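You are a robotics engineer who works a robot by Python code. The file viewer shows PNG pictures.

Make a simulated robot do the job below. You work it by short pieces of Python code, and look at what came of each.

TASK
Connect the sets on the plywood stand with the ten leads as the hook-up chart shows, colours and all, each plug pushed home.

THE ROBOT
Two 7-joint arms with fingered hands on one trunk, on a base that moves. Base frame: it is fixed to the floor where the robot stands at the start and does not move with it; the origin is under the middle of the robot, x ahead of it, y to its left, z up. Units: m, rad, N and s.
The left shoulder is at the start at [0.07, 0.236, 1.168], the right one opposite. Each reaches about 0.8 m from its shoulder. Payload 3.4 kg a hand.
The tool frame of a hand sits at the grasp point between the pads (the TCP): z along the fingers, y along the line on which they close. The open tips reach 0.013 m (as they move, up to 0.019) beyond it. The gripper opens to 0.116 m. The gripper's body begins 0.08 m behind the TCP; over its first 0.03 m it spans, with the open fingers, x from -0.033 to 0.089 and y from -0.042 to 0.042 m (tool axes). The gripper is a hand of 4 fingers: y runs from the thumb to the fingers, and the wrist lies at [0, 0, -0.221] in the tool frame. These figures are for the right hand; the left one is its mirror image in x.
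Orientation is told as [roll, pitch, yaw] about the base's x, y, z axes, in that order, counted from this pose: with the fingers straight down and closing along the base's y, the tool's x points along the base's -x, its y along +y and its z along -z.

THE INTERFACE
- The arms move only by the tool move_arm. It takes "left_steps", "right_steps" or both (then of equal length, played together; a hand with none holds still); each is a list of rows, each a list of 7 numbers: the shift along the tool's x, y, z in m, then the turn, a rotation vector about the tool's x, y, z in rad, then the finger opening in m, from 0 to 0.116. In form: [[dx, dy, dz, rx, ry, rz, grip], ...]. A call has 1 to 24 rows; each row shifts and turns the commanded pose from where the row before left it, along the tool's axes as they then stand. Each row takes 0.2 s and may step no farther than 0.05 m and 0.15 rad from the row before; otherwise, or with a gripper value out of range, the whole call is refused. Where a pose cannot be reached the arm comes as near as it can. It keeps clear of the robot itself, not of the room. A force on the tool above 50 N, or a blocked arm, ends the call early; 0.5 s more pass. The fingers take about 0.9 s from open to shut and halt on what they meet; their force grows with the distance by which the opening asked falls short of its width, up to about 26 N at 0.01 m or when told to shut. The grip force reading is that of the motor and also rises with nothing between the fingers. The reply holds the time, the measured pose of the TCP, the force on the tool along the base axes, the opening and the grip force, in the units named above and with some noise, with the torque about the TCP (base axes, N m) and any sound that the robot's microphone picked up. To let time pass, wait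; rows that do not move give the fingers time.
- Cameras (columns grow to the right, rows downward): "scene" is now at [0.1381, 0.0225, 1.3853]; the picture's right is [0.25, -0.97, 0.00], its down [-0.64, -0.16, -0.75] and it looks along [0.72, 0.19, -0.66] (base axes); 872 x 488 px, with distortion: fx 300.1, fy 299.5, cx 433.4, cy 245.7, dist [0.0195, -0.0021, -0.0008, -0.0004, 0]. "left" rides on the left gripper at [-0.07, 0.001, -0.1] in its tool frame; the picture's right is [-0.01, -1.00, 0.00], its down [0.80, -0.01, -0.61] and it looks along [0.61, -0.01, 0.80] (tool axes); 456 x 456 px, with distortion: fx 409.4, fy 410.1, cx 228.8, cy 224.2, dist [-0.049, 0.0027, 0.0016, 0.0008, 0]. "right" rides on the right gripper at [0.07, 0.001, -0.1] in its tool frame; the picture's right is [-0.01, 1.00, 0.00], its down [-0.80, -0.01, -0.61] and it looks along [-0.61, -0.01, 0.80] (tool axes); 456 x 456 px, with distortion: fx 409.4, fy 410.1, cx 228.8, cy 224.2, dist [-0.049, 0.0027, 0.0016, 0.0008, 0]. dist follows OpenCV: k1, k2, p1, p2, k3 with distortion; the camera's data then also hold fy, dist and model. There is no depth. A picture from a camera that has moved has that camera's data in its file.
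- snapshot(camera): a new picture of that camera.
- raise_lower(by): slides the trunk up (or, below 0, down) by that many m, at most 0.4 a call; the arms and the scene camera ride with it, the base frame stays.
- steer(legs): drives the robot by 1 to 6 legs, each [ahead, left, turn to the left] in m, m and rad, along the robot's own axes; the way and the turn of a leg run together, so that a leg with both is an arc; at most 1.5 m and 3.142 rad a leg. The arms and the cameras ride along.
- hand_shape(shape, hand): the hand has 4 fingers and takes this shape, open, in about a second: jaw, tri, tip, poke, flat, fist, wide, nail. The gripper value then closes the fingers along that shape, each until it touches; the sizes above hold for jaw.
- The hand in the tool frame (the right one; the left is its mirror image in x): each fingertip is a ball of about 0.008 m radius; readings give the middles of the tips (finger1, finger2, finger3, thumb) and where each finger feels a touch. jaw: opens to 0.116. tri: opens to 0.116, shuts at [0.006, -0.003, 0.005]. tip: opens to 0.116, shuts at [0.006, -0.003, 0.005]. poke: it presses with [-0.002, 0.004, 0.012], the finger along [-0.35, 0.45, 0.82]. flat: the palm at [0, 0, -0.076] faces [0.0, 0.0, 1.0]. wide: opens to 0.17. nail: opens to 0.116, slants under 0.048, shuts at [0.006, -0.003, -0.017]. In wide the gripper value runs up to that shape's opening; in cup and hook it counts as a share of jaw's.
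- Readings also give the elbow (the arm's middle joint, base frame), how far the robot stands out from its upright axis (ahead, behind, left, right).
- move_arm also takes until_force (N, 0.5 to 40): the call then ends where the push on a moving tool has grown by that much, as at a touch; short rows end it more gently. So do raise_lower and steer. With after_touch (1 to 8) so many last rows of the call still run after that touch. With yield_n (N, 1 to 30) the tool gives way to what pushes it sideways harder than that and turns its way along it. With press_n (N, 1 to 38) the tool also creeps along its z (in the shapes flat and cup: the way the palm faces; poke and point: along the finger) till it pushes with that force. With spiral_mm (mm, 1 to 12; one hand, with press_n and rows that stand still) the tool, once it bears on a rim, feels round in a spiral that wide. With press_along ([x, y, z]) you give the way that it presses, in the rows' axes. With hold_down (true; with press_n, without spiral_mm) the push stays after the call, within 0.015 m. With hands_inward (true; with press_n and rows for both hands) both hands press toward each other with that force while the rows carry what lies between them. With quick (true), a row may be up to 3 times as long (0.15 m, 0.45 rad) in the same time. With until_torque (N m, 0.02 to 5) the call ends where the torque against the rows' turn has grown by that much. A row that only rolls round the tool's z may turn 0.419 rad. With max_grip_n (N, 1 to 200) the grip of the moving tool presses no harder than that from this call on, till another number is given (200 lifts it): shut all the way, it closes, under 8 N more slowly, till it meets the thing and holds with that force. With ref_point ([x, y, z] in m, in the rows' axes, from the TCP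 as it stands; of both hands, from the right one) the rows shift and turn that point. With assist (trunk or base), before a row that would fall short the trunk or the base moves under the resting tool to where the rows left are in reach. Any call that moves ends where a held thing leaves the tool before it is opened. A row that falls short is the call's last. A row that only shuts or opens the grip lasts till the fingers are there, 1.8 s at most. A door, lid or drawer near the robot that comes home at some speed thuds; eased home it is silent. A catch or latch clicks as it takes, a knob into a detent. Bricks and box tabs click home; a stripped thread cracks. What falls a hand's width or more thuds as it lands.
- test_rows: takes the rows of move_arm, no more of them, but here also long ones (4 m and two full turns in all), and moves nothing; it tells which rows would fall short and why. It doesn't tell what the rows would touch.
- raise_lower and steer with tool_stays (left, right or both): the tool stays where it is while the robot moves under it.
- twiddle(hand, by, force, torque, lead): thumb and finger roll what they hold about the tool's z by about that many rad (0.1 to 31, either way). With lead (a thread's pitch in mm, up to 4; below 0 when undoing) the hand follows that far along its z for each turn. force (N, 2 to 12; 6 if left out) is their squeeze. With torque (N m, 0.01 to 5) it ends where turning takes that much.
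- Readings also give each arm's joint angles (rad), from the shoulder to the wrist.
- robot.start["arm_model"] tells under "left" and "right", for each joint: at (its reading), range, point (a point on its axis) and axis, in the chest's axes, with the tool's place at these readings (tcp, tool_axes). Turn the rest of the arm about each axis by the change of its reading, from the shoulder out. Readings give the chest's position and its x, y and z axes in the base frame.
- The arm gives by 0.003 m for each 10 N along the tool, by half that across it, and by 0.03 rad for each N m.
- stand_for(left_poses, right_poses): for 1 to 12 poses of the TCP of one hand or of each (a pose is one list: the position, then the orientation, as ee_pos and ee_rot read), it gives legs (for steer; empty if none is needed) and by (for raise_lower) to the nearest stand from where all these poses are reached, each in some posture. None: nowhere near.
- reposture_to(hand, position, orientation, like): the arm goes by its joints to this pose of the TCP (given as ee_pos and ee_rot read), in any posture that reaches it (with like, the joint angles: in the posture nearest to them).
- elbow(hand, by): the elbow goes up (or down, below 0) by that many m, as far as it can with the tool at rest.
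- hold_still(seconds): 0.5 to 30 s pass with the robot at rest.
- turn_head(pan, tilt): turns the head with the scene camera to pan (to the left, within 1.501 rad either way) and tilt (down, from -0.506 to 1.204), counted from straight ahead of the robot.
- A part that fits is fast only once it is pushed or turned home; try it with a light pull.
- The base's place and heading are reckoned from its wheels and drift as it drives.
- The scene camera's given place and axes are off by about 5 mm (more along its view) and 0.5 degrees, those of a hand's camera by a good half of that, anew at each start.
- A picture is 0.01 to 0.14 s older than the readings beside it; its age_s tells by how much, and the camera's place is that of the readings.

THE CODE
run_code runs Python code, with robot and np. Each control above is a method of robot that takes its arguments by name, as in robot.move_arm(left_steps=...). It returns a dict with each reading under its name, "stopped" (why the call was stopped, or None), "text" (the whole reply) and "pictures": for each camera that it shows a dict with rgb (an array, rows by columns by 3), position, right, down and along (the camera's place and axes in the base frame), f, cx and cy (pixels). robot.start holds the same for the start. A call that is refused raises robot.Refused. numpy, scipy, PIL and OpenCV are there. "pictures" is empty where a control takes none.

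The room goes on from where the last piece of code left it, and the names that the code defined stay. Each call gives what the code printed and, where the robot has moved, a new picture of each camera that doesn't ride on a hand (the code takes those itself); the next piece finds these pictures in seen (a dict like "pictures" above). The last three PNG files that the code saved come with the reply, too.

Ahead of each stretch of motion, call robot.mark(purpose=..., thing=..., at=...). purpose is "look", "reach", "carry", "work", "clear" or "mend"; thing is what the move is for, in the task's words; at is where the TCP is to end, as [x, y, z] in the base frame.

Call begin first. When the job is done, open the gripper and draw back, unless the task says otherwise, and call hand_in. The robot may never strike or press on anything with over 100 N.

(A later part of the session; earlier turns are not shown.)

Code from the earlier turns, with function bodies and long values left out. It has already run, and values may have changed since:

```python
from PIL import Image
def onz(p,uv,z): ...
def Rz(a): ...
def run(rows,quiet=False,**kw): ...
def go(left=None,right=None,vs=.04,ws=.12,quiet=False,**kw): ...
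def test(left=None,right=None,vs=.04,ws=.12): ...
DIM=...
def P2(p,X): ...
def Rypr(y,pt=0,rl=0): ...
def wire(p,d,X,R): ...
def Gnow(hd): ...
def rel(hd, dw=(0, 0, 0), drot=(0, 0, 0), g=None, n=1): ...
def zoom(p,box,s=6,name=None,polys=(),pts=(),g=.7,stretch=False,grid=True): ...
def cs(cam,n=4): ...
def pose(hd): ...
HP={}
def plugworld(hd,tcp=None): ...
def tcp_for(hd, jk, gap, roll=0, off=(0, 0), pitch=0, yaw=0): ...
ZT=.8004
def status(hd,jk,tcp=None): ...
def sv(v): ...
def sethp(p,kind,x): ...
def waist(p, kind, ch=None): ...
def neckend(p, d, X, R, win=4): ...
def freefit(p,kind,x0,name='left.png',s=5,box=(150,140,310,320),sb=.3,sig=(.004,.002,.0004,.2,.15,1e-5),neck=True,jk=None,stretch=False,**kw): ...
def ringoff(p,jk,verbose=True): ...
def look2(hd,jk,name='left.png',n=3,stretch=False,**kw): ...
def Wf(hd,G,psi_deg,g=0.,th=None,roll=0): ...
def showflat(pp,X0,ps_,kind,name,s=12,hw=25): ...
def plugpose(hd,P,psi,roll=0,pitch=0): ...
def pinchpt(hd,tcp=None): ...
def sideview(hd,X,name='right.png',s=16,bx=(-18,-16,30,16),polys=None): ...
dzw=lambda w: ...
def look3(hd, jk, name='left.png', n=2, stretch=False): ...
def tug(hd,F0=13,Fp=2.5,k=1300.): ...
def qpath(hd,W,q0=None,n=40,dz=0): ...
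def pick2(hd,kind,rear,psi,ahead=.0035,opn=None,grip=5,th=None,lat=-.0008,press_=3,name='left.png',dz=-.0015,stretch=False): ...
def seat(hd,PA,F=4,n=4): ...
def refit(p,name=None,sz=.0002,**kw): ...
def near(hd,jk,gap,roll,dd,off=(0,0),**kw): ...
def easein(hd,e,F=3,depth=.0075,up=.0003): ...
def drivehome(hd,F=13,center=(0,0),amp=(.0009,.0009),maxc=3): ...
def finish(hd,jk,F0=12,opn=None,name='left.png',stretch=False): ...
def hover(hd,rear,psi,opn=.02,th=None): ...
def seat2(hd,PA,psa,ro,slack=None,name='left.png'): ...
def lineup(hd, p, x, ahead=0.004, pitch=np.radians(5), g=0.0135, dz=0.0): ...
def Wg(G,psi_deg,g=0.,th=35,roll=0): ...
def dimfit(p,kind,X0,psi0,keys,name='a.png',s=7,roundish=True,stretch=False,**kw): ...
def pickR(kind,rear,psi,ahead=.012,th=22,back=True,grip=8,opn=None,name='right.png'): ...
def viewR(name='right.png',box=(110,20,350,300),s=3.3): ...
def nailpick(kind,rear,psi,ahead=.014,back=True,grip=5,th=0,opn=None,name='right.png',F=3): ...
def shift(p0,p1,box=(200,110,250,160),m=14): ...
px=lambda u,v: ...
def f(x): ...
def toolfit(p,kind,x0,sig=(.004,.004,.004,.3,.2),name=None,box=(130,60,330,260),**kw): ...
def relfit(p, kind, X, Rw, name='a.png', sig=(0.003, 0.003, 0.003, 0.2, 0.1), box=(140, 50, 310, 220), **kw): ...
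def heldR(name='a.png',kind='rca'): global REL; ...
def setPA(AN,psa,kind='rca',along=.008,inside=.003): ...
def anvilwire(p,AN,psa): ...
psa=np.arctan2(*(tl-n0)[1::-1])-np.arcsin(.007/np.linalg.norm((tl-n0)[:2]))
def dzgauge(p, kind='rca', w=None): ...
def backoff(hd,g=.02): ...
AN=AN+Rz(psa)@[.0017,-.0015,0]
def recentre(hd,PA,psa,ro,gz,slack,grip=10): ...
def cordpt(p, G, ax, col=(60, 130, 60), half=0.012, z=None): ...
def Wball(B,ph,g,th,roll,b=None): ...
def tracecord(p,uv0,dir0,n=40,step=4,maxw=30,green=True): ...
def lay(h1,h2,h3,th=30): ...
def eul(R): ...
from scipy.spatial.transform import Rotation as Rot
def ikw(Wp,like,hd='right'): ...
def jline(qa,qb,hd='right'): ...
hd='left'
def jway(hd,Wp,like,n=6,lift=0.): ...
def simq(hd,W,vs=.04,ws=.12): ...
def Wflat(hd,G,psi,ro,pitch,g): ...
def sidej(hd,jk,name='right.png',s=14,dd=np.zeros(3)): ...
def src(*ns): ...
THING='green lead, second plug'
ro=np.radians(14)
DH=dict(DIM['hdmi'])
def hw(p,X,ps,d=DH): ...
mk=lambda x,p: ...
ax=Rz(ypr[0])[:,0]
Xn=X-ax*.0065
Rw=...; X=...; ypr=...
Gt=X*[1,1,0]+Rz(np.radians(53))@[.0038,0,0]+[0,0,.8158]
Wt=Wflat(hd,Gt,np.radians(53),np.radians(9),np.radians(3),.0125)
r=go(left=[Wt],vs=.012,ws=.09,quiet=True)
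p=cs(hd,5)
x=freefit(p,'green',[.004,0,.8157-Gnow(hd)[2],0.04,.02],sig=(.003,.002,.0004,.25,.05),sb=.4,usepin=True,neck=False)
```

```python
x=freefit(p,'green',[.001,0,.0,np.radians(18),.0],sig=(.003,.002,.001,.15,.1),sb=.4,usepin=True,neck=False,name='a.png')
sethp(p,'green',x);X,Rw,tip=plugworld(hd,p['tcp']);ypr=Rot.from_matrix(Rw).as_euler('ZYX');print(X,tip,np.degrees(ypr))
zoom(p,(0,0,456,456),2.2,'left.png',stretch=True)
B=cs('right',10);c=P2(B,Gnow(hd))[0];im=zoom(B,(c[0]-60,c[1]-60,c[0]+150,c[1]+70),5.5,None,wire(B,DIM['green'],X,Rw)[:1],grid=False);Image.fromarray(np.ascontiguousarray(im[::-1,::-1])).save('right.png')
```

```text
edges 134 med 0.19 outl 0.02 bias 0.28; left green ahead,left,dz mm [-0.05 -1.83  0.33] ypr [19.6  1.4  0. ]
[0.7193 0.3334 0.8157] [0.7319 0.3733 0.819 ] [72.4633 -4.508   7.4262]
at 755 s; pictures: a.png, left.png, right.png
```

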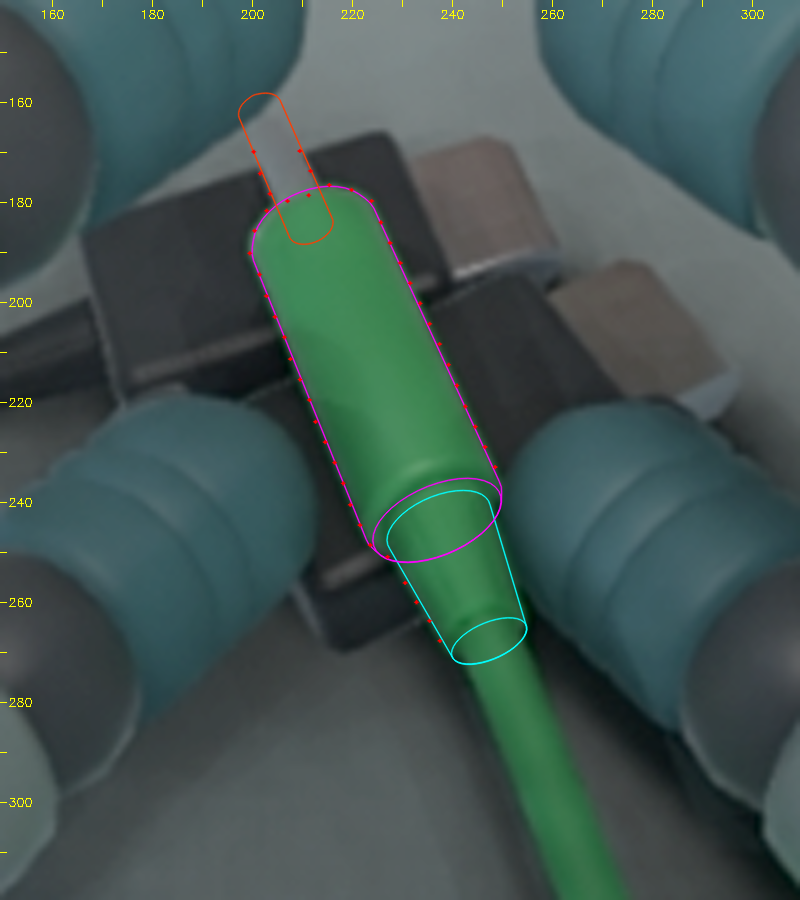

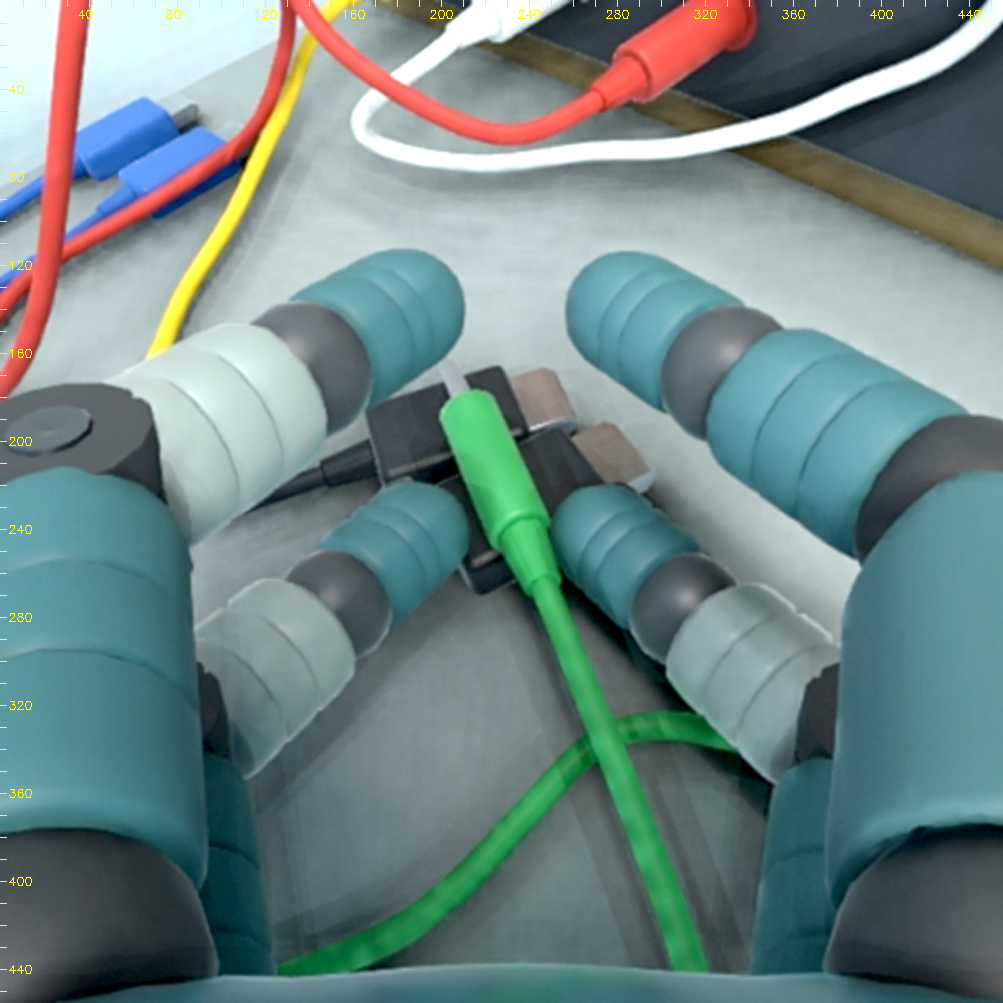

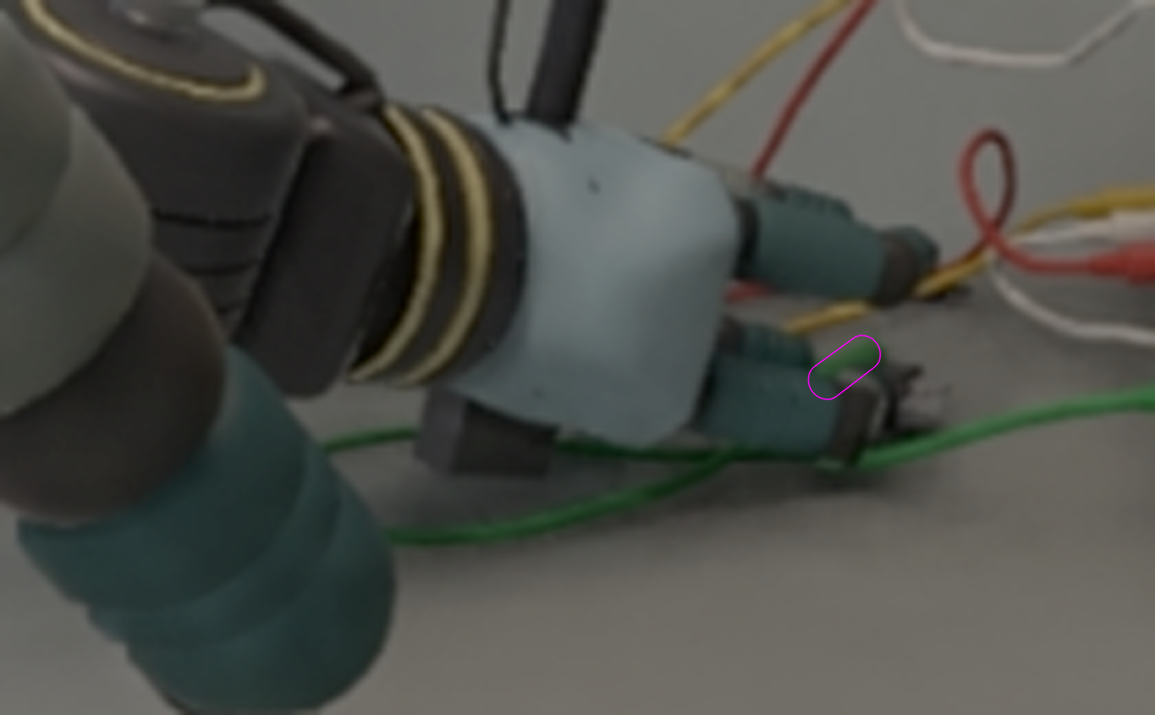

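```python
robot.mark(purpose='mend',thing=THING,at=pose(hd)[0].tolist())
G0=Gnow(hd);ax=Rz(ypr[0])[:,0]
Gt=X*[1,1,0]+ax*.0056+[0,0,.8183]
W=[Wflat(hd,G0*[1,1,0]+[0.0005,0,.8185],np.radians(56),np.radians(2),np.radians(2),.0125),Wflat(hd,Gt,np.radians(64),0,np.radians(2),.0125)]
r=test(left=W,vs=.012,ws=.08)
r=go(left=W,vs=.008,ws=.08,quiet=True);print(Gnow(hd),Gt,r['left_wrist_force'],r.get('left_touch'),np.round(r['left_joint angles'],2))
p=cs(hd,5);x=freefit(p,'green',[.005,0,.8160-Gnow(hd)[2],0.2,.0],sig=(.003,.002,.0004,.25,.05),sb=.4,usepin=True,neck=False)
```

```text
5 rows: every row is in reach
left fingertips at the last pose, as now bent (base frame): [[0.712, 0.357, 0.854], [0.707, 0.346, 0.818], [0.732, 0.334, 0.818], [0.737, 0.344, 0.854]]
[0.7207 0.3386 0.8188] [0.721  0.3388 0.8183] [-0.9, 0.1, -0.5] None [ 0.17  0.7  -0.83  1.69 -0.61 -1.72 -2.8 ]
edges 154 med 0.27 outl 0.05 bias 0.39; left green ahead,left,dz mm [ 4.21 -0.83 -2.72] ypr [ 9.7 -2.2  0. ]
at 757 s; pictures: scene, left.png
```

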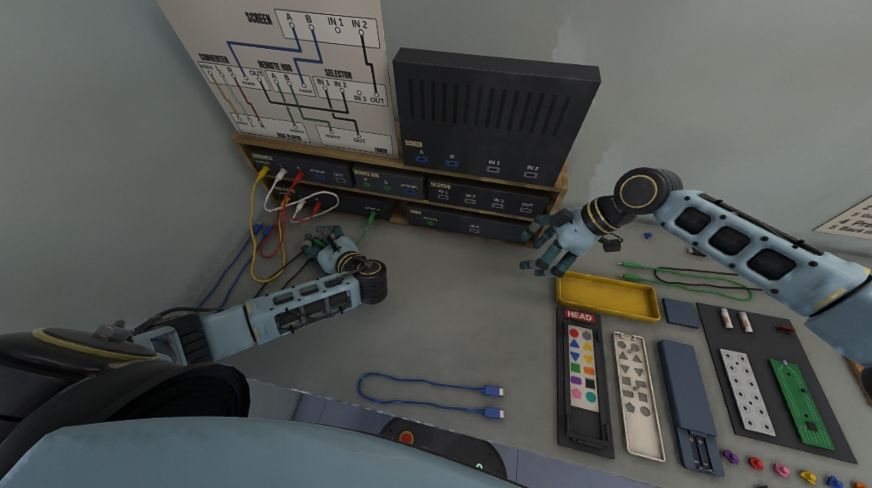

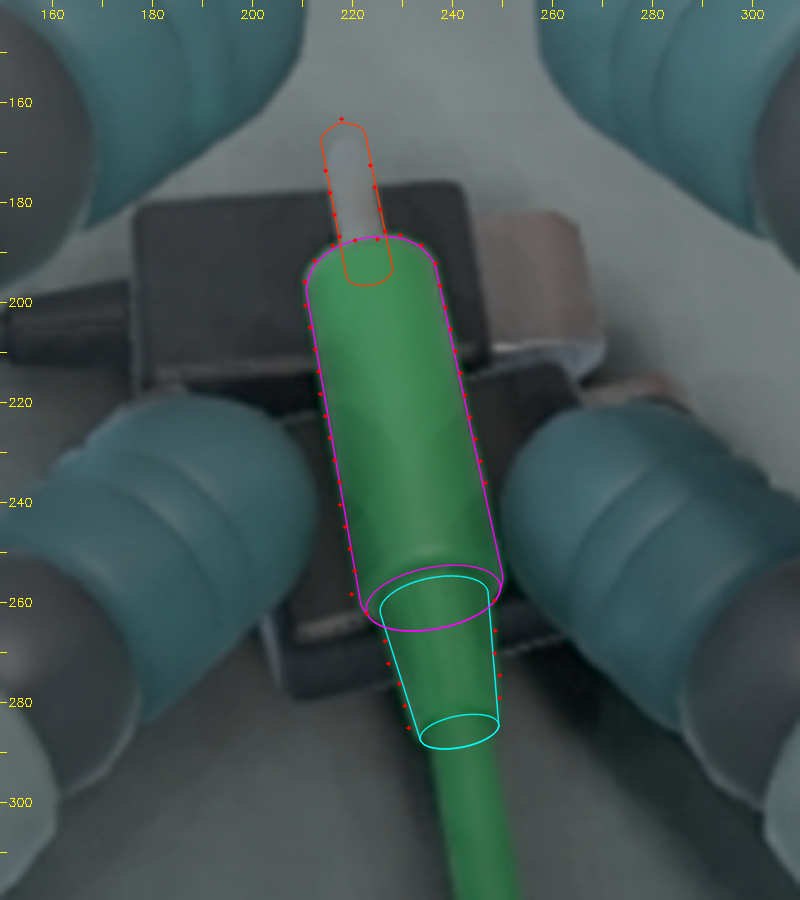

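```python
sethp(p,'green',x);X,Rw,tip=plugworld(hd,p['tcp']);ypr=Rot.from_matrix(Rw).as_euler('ZYX');print(X,np.degrees(ypr))
Gt=X*[1,1,0]+Rz(ypr[0])@[.0052,0,0]+[0,0,.8180]
r=go(left=[Wflat(hd,Gt,ypr[0]-.02,0,np.radians(0),.0125)],vs=.008,ws=.06,quiet=True);print(Gnow(hd),Gt,r['left_wrist_force'],r.get('left_touch'))
dn=(pose(hd)[1].T@[0,0,-1.]).tolist()
r=run({hd:[[0,0,0,0,0,0,0.]]*2},press_n=2,press_along=dn,max_grip_n=4,quiet=True);print(Gnow(hd),r['left_wrist_force'],r.get('left_touch'))
p=cs(hd,5);dzgauge(p,'green');x=freefit(p,'green',[.005,0,.8157-Gnow(hd)[2],0.02,-.03],sig=(.003,.002,.0004,.25,.05),sb=.4,usepin=True,neck=False);sethp(p,'green',x)
```

```text
[0.7203 0.3343 0.8158] [73.4824 -3.8555 -0.4217]
[0.7226 0.3389 0.8178] [0.7217 0.3393 0.818 ] [-0.6, -0.7, 0.9] [None, None, [0.0241, -0.0148, 0.012], None]
[0.7225 0.339  0.818 ] [-0.1, -0.3, 2.2] [None, [0.0196, 0.0044, 0.0054], [0.0206, -0.007, 0.0069], None]
waist 19.0 half-gap 11.40 -> dz -6.0 touch [None, [0.0196, 0.0044, 0.0054], [0.0206, -0.007, 0.0069], None]
edges 115 med 0.25 outl 0.03 bias 0.31; left green ahead,left,dz mm [ 5.14  0.37 -2.22] ypr [ 0.8 -3.6 -0. ]
at 759 s; pictures: scene, left.png
```

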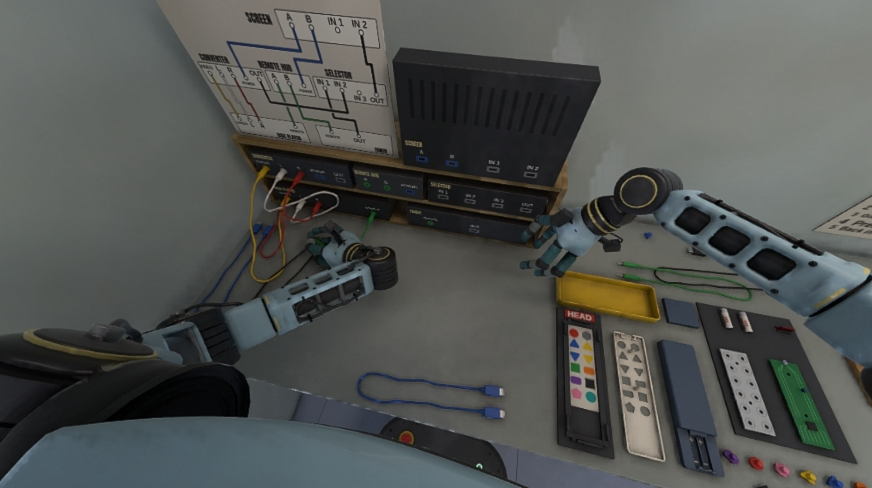

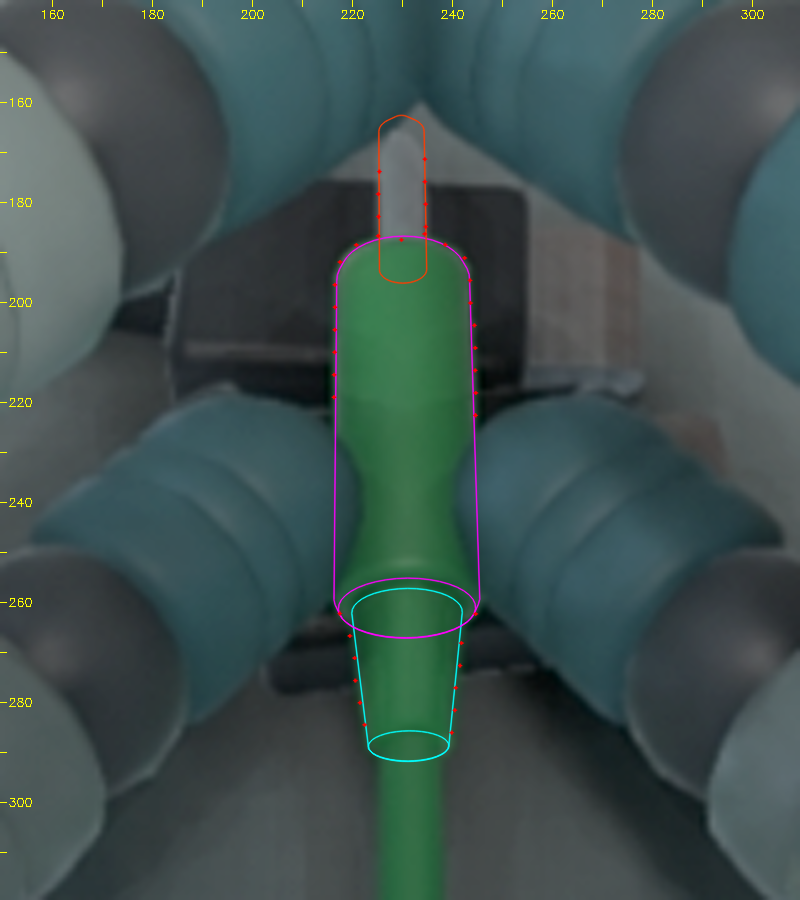

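```python
for uv in [(205,267),(260,263),(210,221),(272,219),(185,210),(254,211),(254,177)]: print(uv,onz(p,uv,ZT+.0103))
for uv in [(204,278),(262,272)]: print(uv,onz(p,uv,ZT+.001))
zoom(p,(160,160,310,300),7,'a.png',hw(p,[.7135,.3462],np.radians(-14)),stretch=True)
```

```text
(205, 267) [0.7124 0.3375 0.8107]
(260, 263) [0.7311 0.3334 0.8107]
(210, 221) [0.7194 0.3556 0.8107]
(272, 219) [0.7418 0.3497 0.8107]
(185, 210) [0.7117 0.3633 0.8107]
(254, 211) [0.7366 0.3552 0.8107]
(254, 177) [0.7422 0.3713 0.8107]
(204, 278) [0.7118 0.3382 0.8014]
(262, 272) [0.7329 0.3343 0.8014]
at 759 s; pictures: a.png
```

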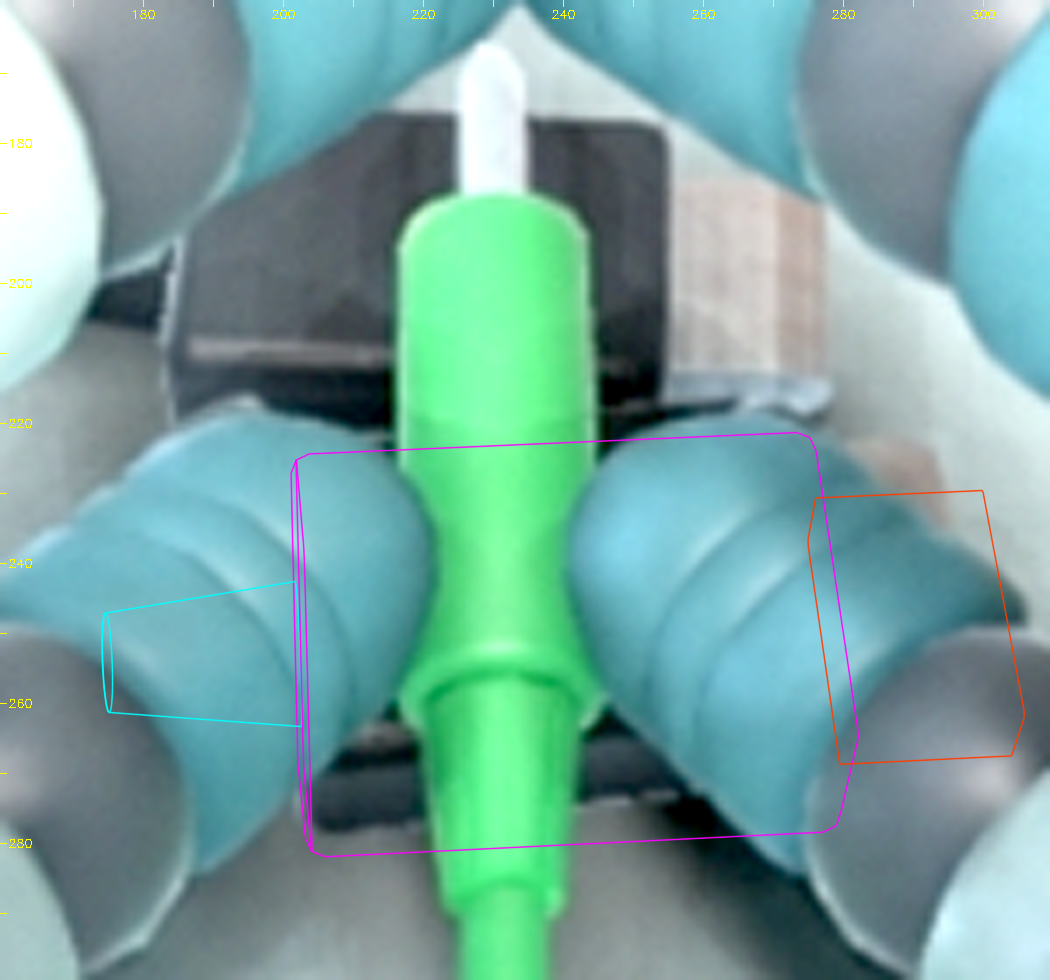

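```python
AN=np.array([.7143,.347,.8056]);psa=np.radians(-12.5)
PA=setPA(AN,psa,'green',along=.011,inside=.0038);hp=np.radians(-6)
o,R=pose(hd);P0=pinchpt(hd)
W=[(o+[0,0,.005],R,0.),plugpose(hd,(P0+PA)/2+[0,-.001,.007],np.radians(35),np.radians(6))+(0.,),plugpose(hd,PA+[0,0,.004],hp,ro)+(0.,),plugpose(hd,PA+[0,0,.0012],hp,ro)+(0.,)]
r=test(left=W,vs=.015,ws=.13)
robot.mark(purpose='work',thing=THING,at=W[-1][0].tolist())
r=go(left=W,vs=.012,ws=.13,quiet=True);print(Gnow(hd),r['left_wrist_force'],r.get('left_touch'),np.round((PA-pinchpt(hd))*1e3,1))
p=cs(hd,4);dzgauge(p,'green');x=refit(p,usepin=True,sb=.4,sz=.0006,neck=False)
im=zoom(p,(130,140,330,340),4.5,'left.png',hw(p,AN,psa)+wire(p,DIM['green'],*plugworld(hd,p['tcp'])[:2]),stretch=True)
```

```text
13 rows: every row is in reach
left fingertips at the last pose, as now bent (base frame): [[0.736, 0.336, 0.854], [0.724, 0.351, 0.82], [0.722, 0.329, 0.815], [0.734, 0.324, 0.851]]
[0.7221 0.3379 0.8197] [-0.4, -0.2, 0.4] [None, [0.0205, 0.0045, 0.0062], [0.0202, -0.0054, 0.0071], None] [ 1.7  0.1 -2.1]
waist 14.1 half-gap 10.15 -> dz -2.6 touch [None, [0.0205, 0.0045, 0.0062], [0.0202, -0.0054, 0.0071], None]
edges 111 med 0.55 outl 0.12 bias -0.03; left green ahead,left,dz mm [ 5.55 -0.11 -1.99] ypr [ 3.9 -4.4 -0. ]
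at 763 s; pictures: scene, left.png
```

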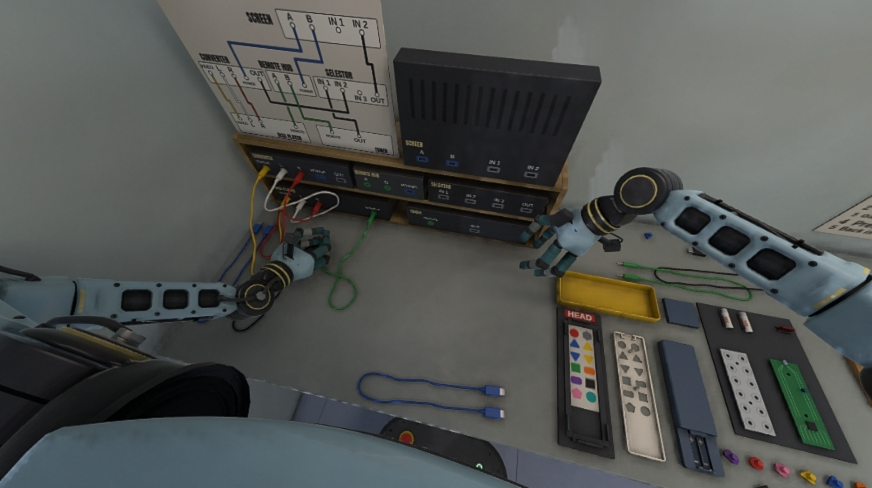

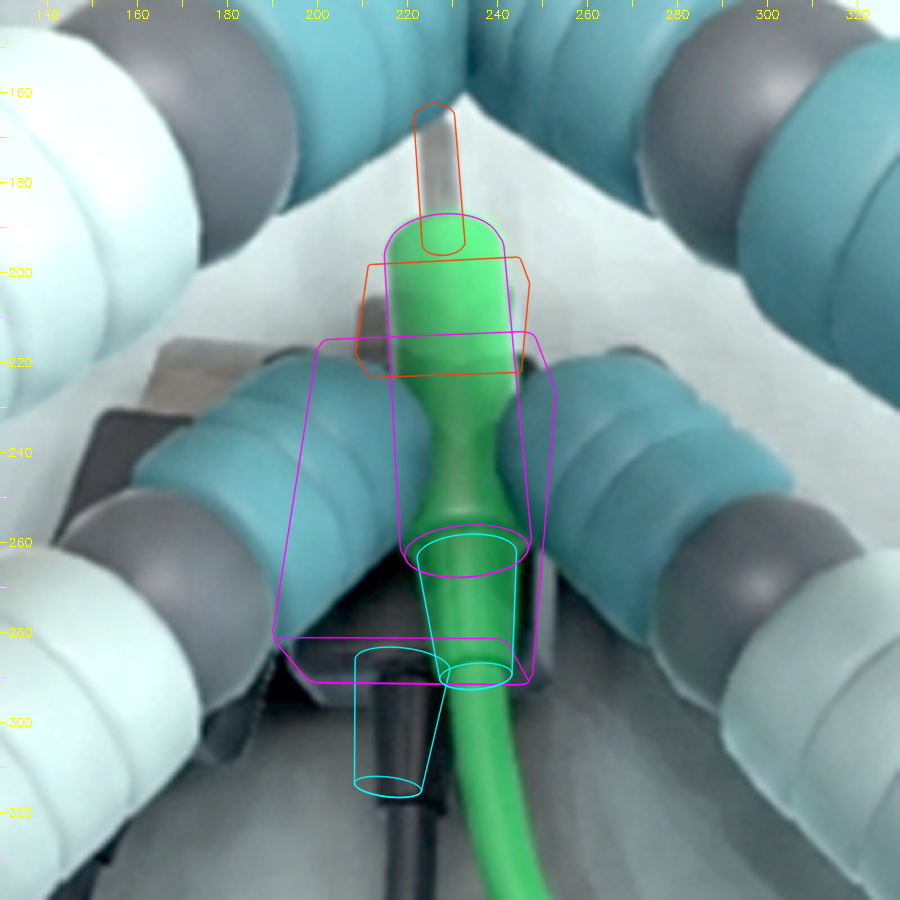

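```python
G0=Gnow(hd);Gt=G0*[1,1,0]+Rz(psa)@[.0003,-.0006,0]+[0,0,.8148]
Wt=Wflat(hd,Gt,hp+np.radians(3),ro,np.radians(3),0.)
r=go(left=[Wt],vs=.0015,ws=.03,quiet=True,max_grip_n=2.5,until_force=10);print(Gnow(hd),r['left_wrist_force'],r.get('left_touch'),r['left_gripper_force'],r['stopped'])
p=cs(hd,4);dzgauge(p,'green');x=freefit(p,'green',[.005,0,.8157-Gnow(hd)[2],0.04,.03],sig=(.003,.002,.0004,.25,.05),sb=.4,usepin=True,neck=False);sethp(p,'green',x)
B=sideview(hd,Gnow(hd),bx=(-30,-20,22,14),s=11)
```

```text
[0.7233 0.3379 0.8155] [-0.4, 1.1, 5.6] [None, [0.0196, 0.0058, 0.0053], [0.0189, -0.0037, 0.0058], None] 2.4 None
waist 23.0 half-gap 10.95 -> dz 0.4 touch [None, [0.0196, 0.0058, 0.0053], [0.0189, -0.0037, 0.0058], None]
edges 102 med 0.43 outl 0.06 bias -0.11; left green ahead,left,dz mm [4.69 1.46 0.32] ypr [ 1.6 -0.7 -0. ]
at 765 s; pictures: scene, left.png, right.png
```

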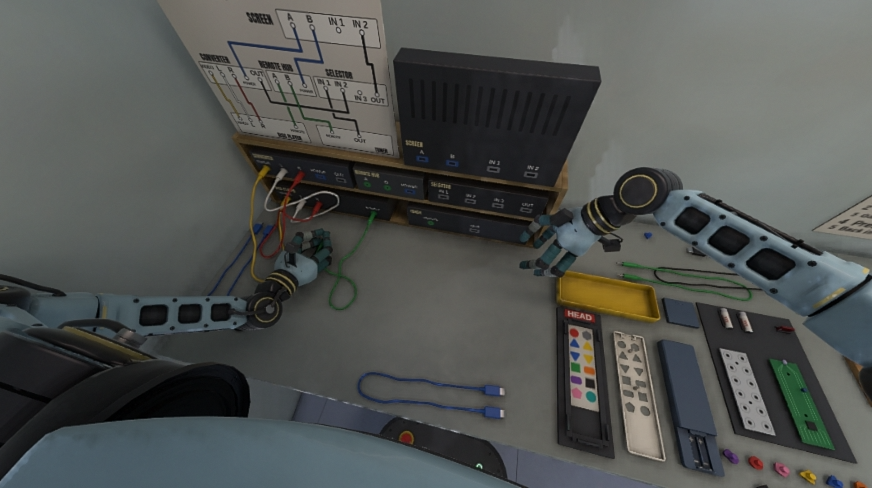

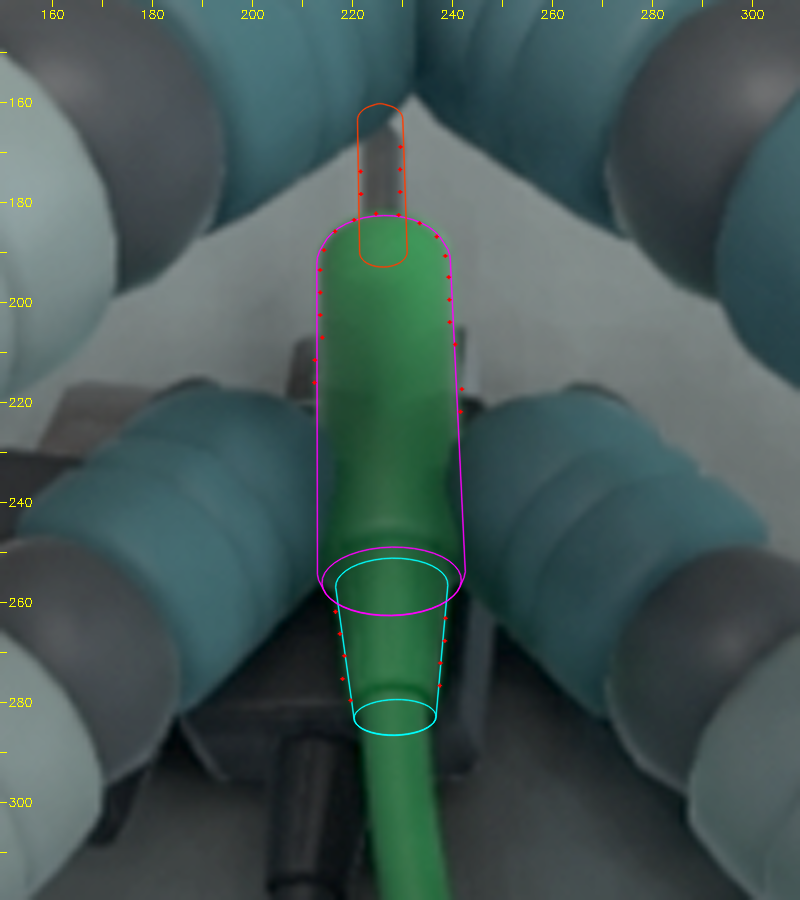

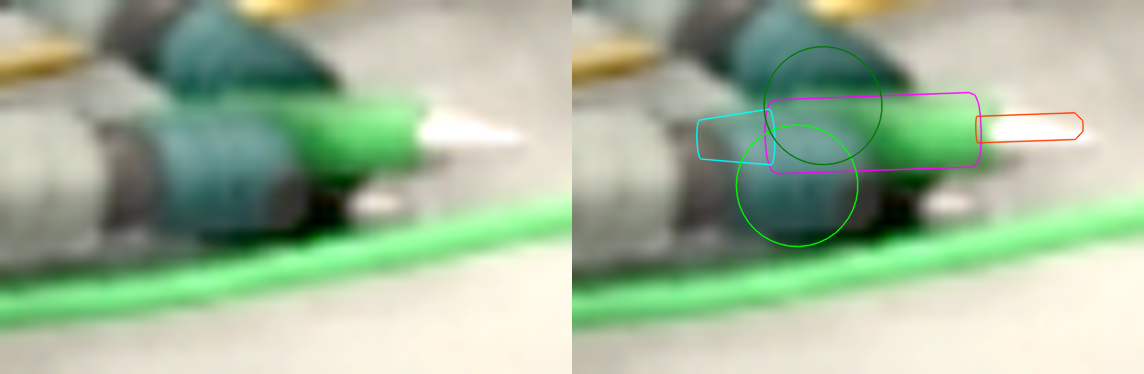

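```python
r=run({hd:[[0,0,0,0,0,0,0.]]*2},max_grip_n=10,quiet=True);print(Gnow(hd),r['left_wrist_force'],r['left_gripper_force'])
p=cs(hd,4);dzgauge(p,'green');x=freefit(p,'green',[.003,0.001,0,0.02,np.radians(3)],sig=(.003,.002,.0003,.25,.02),sb=.4,usepin=True,neck=False,name='a.png');sethp(p,'green',x)
HP[hd]['f'][1]=.0004;sethp(p,'green',HP[hd]['f'])
jk='hubA';RO=np.radians(8);o,R=pose(hd);pt,Rt=tcp_for(hd,jk,.005,roll=RO,off=(0,.006))
W=[(o+[0,0,.02],R,0.),(pt+sv([-.035,.03,-.02]),Rt,0.),(pt+sv([-.015,.003,0]),Rt,0.),(pt,Rt,0.)]
r=test(left=W,vs=.02,ws=.08);Q,e=simq(hd,W);print(np.round(Q[-1],2),e)
if 'every row' in r['text']:
    robot.mark(purpose='carry',thing=THING,at=pt.tolist())
    r=go(left=W,vs=.022,ws=.08,quiet=True);print(r['left_wrist_force'],np.round(r['left_joint angles'],2))
    p=cs(hd,4);dz=dzgauge(p,'green');x=freefit(p,'green',HP[hd]['f'],sig=(.002,.002,.0002,.1,.02),sb=.4,usepin=True,neck=False,name=None);sethp(p,'green',x);p,e,dd=look3(hd,jk);B=sidej(hd,jk)
```

```text
[0.7236 0.3377 0.8154] [-0.6, 0.8, 4.4] 10.5
waist 20.8 half-gap 10.15 -> dz 0.8 touch [None, [0.0191, 0.0072, 0.0056], [0.0191, -0.0028, 0.0051], None]
edges 86 med 0.26 outl 0.12 bias -0.36; left green ahead,left,dz mm [ 3.2   1.44 -0.  ] ypr [ 1.8  3.2 -0. ]
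11 rows: every row is in reach
left fingertips at the last pose, as now bent (base frame): [[0.803, 0.245, 0.977], [0.795, 0.256, 0.941], [0.795, 0.235, 0.939], [0.804, 0.234, 0.976]]
[ 0.48  1.33 -1.15  2.17 -0.54 -0.94 -3.  ] 0.00013376919873969327
[0.4, 0.2, -0.2] [ 0.41  1.33 -1.08  2.18 -0.54 -0.94 -3.01]
waist 18.6 half-gap 9.80 -> dz 0.5 touch [None, [0.0191, 0.0054, 0.0061], [0.0186, -0.0043, 0.0055], None]
edges 99 med 0.25 outl 0.07 bias 0.08; left green ahead,left,dz mm [3.39 1.39 0.02] ypr [-0.8  2.5  0. ]
tip-jack mm (in,left,up) [-5.    0.12  4.57] ypr [-2.6  0.   8.1]
ring shift px [0.19 1.03] n 20 med 0.23
  by ring [-4.6   0.16  4.78]  if touching: up=0.29
at 768 s; pictures: scene, a.png, left.png, right.png
```

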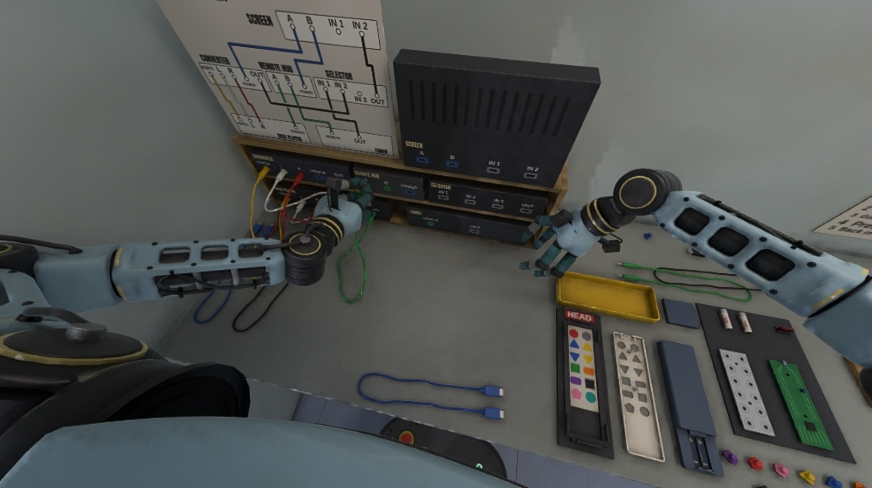

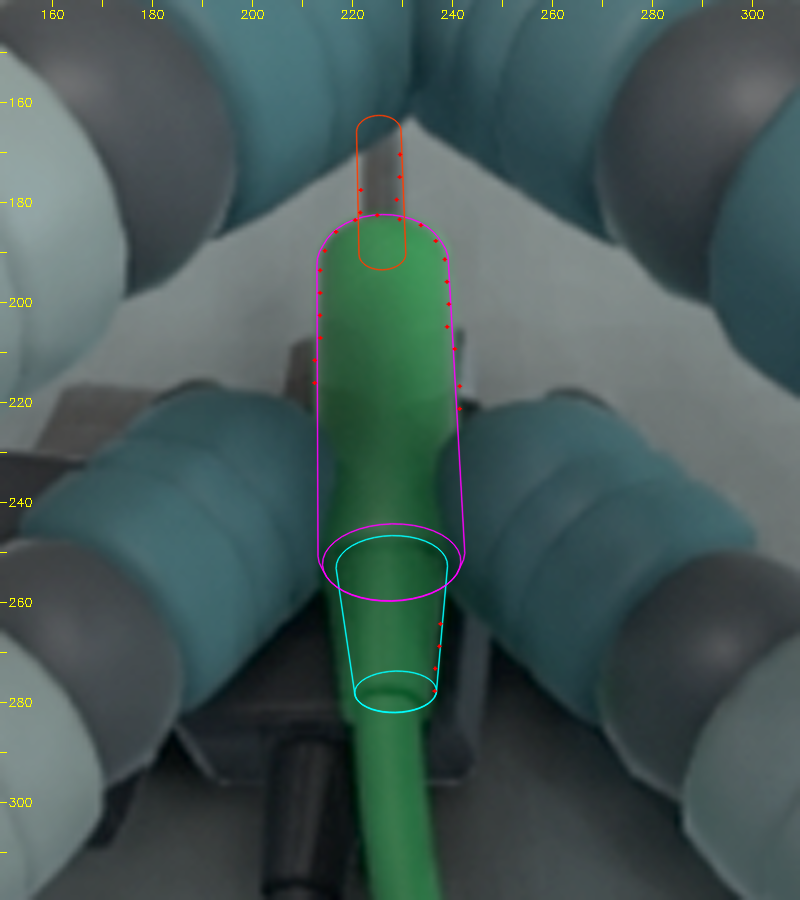

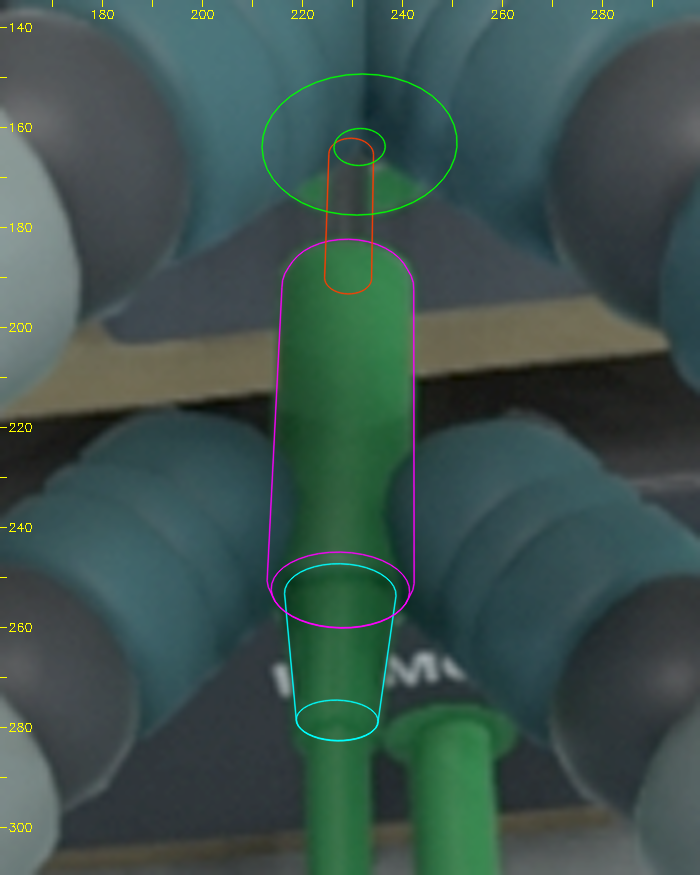

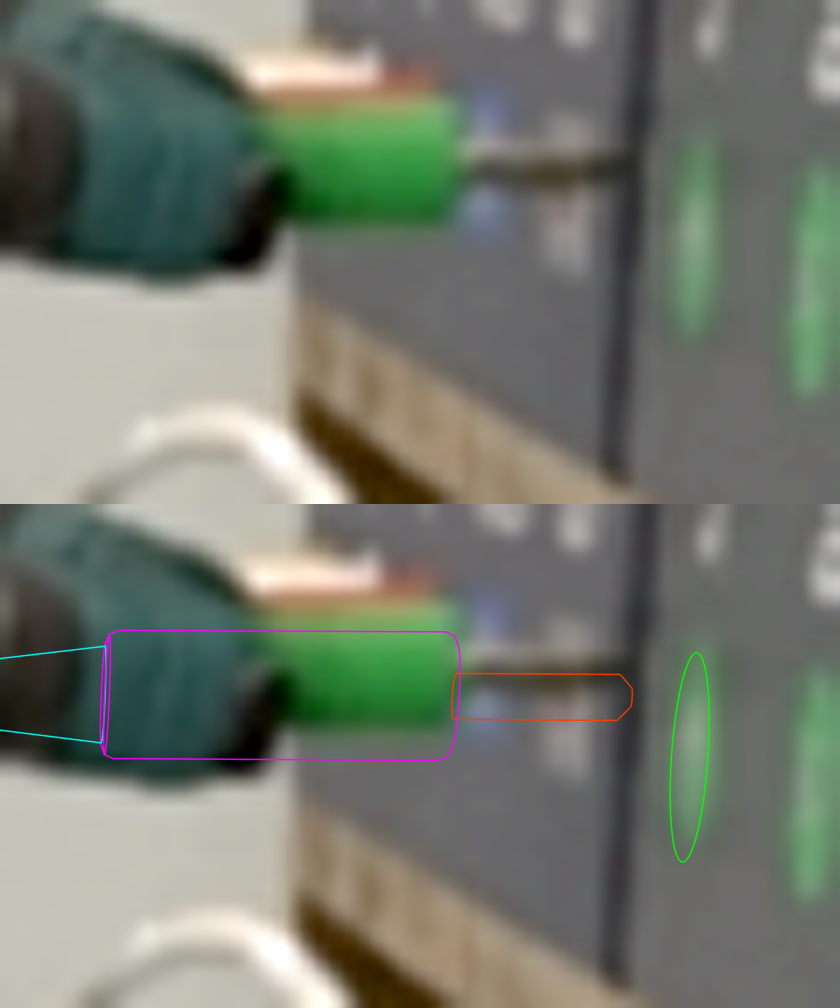

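```python
robot.mark(purpose='work',thing=THING,at=tcp_for(hd,jk,-.014,roll=RO)[0].tolist())
RO=np.radians(11);r=near(hd,jk,.002,RO,dd*.6+[0,0,-.0005]);print(np.round(r['left_joint angles'],2));p,e,dd=look3(hd,jk);B=sidej(hd,jk)
```

```text
[ 0.73  1.3  -1.43  2.17 -0.51 -1.06 -3.01]
tip-jack mm (in,left,up) [-2.44 -1.55 -2.29] ypr [-0.1  0.  10.7]
  by ring [-2.44 -1.55 -2.29]  if touching: up=-4.62
at 769 s; pictures: scene, left.png, right.png
```

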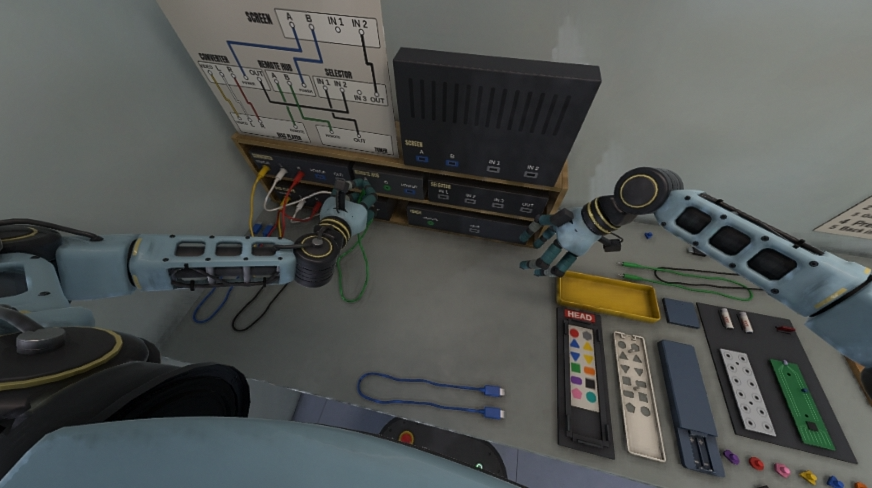

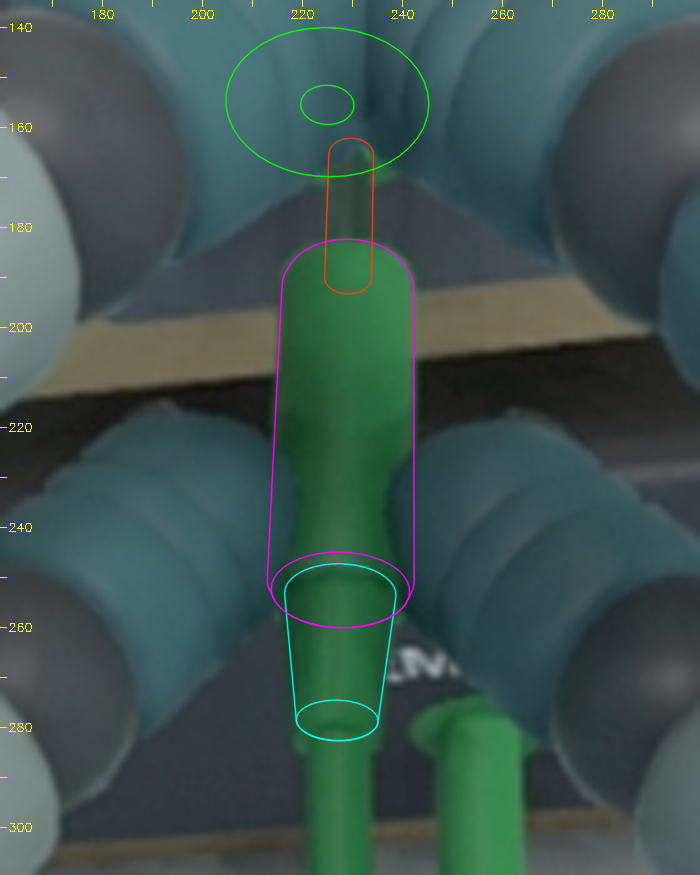

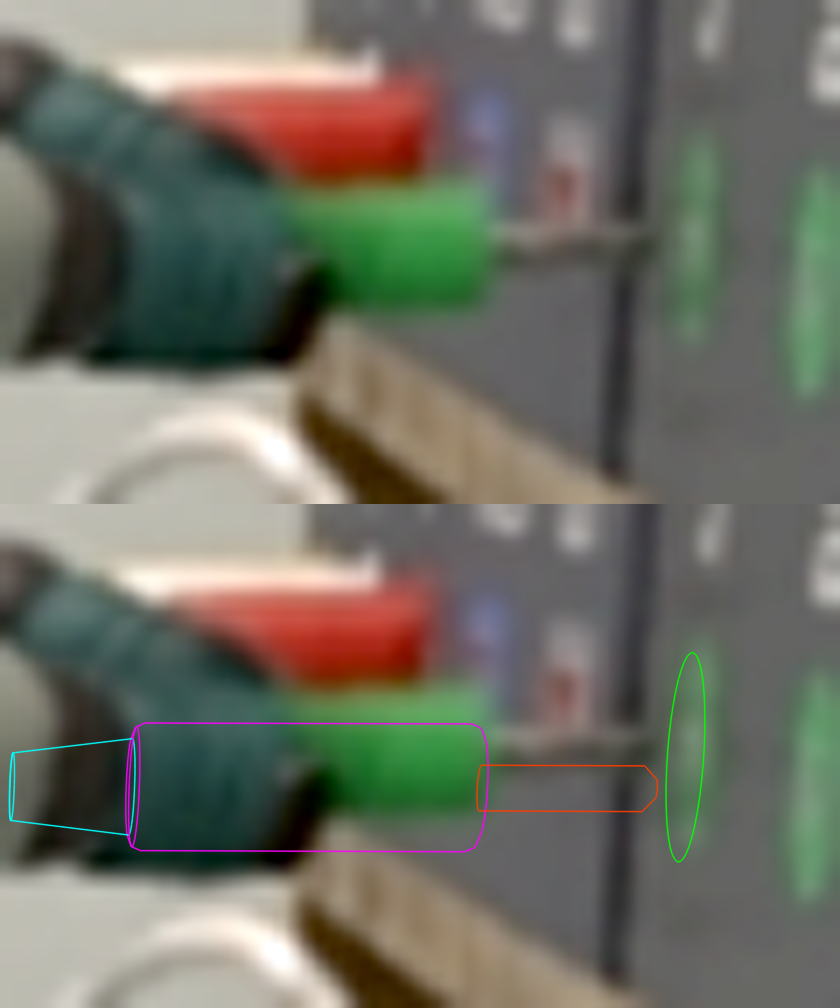

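```python
r=run({hd:rel(hd,sv([0,.0014,.0003]))+rel(hd,sv([0,0,0]))},quiet=True);e=status(hd,jk)
if abs(e[1])<.0015:
    r=easein(hd,np.array([e[0],e[1]*.6,0]),F=2.5,depth=.010,up=0);print(r['stopped'],r['left_wrist_force'],r.get('left_touch'))
p,e,dd=look3(hd,jk);B=sidej(hd,jk)
```

```text
tip-jack mm (in,left,up) [-2.69 -1.35 -0.79] ypr [-0.2  0.  10.8]
t=771.6 stopped=stopped in row 6 (left hand): the force on the tool changed by as much as was asked; the commanded pose now lies on the row's line, as far along as the tool got
 l p=[0.8053, 0.2415, 0.9553] e=[0.622, -1.247, -0.503] F=[0.2, 0.1, -0.6] gap=0.0000 gf=9.9 elb=[0.4121, 0.4187, 1.1473] q=[0.74, 1.29, -1.42, 2.14, -0.5, -1.04, -3.01]
 r p=[0.7732, -0.1413, 0.9159] e=[0.001, -0.524, 1.71] F=[0.8, 0.4, 0.8] gap=0.0500 gf=0.0 elb=[0.5628, -0.454, 1.1517] q=[1.26, 0.67, -1.48, 1.51, 1.77, -1.13, -2.56]
  >> left_touch: [-, [0.0184, 0.0059, 0.0048], [0.0193, -0.004, 0.005], -] | left joints allow a turn about the tool's z of: [0.0, -6.283] | stopped in row 6 (left hand): the force on the tool changed by as much as was asked; the commanded pose now lies on the row's line, as far along as the tool got
stopped in row 6 (left hand): the force on the tool changed by as much as was asked; the commanded pose now lies on the row's line, as far along as the tool got [0.2, 0.1, -0.6] [None, [0.0184, 0.0059, 0.0048], [0.0193, -0.004, 0.005], None]
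tip-jack mm (in,left,up) [ 4.49  0.62 -0.37] ypr [-0.2 -0.  10.8]
ring shift px [2.   0.61] n 27 med 0.21
  by ring [ 4.75  1.37 -0.17]  if touching: up=4.70
at 772 s; pictures: scene, left.png, right.png
```

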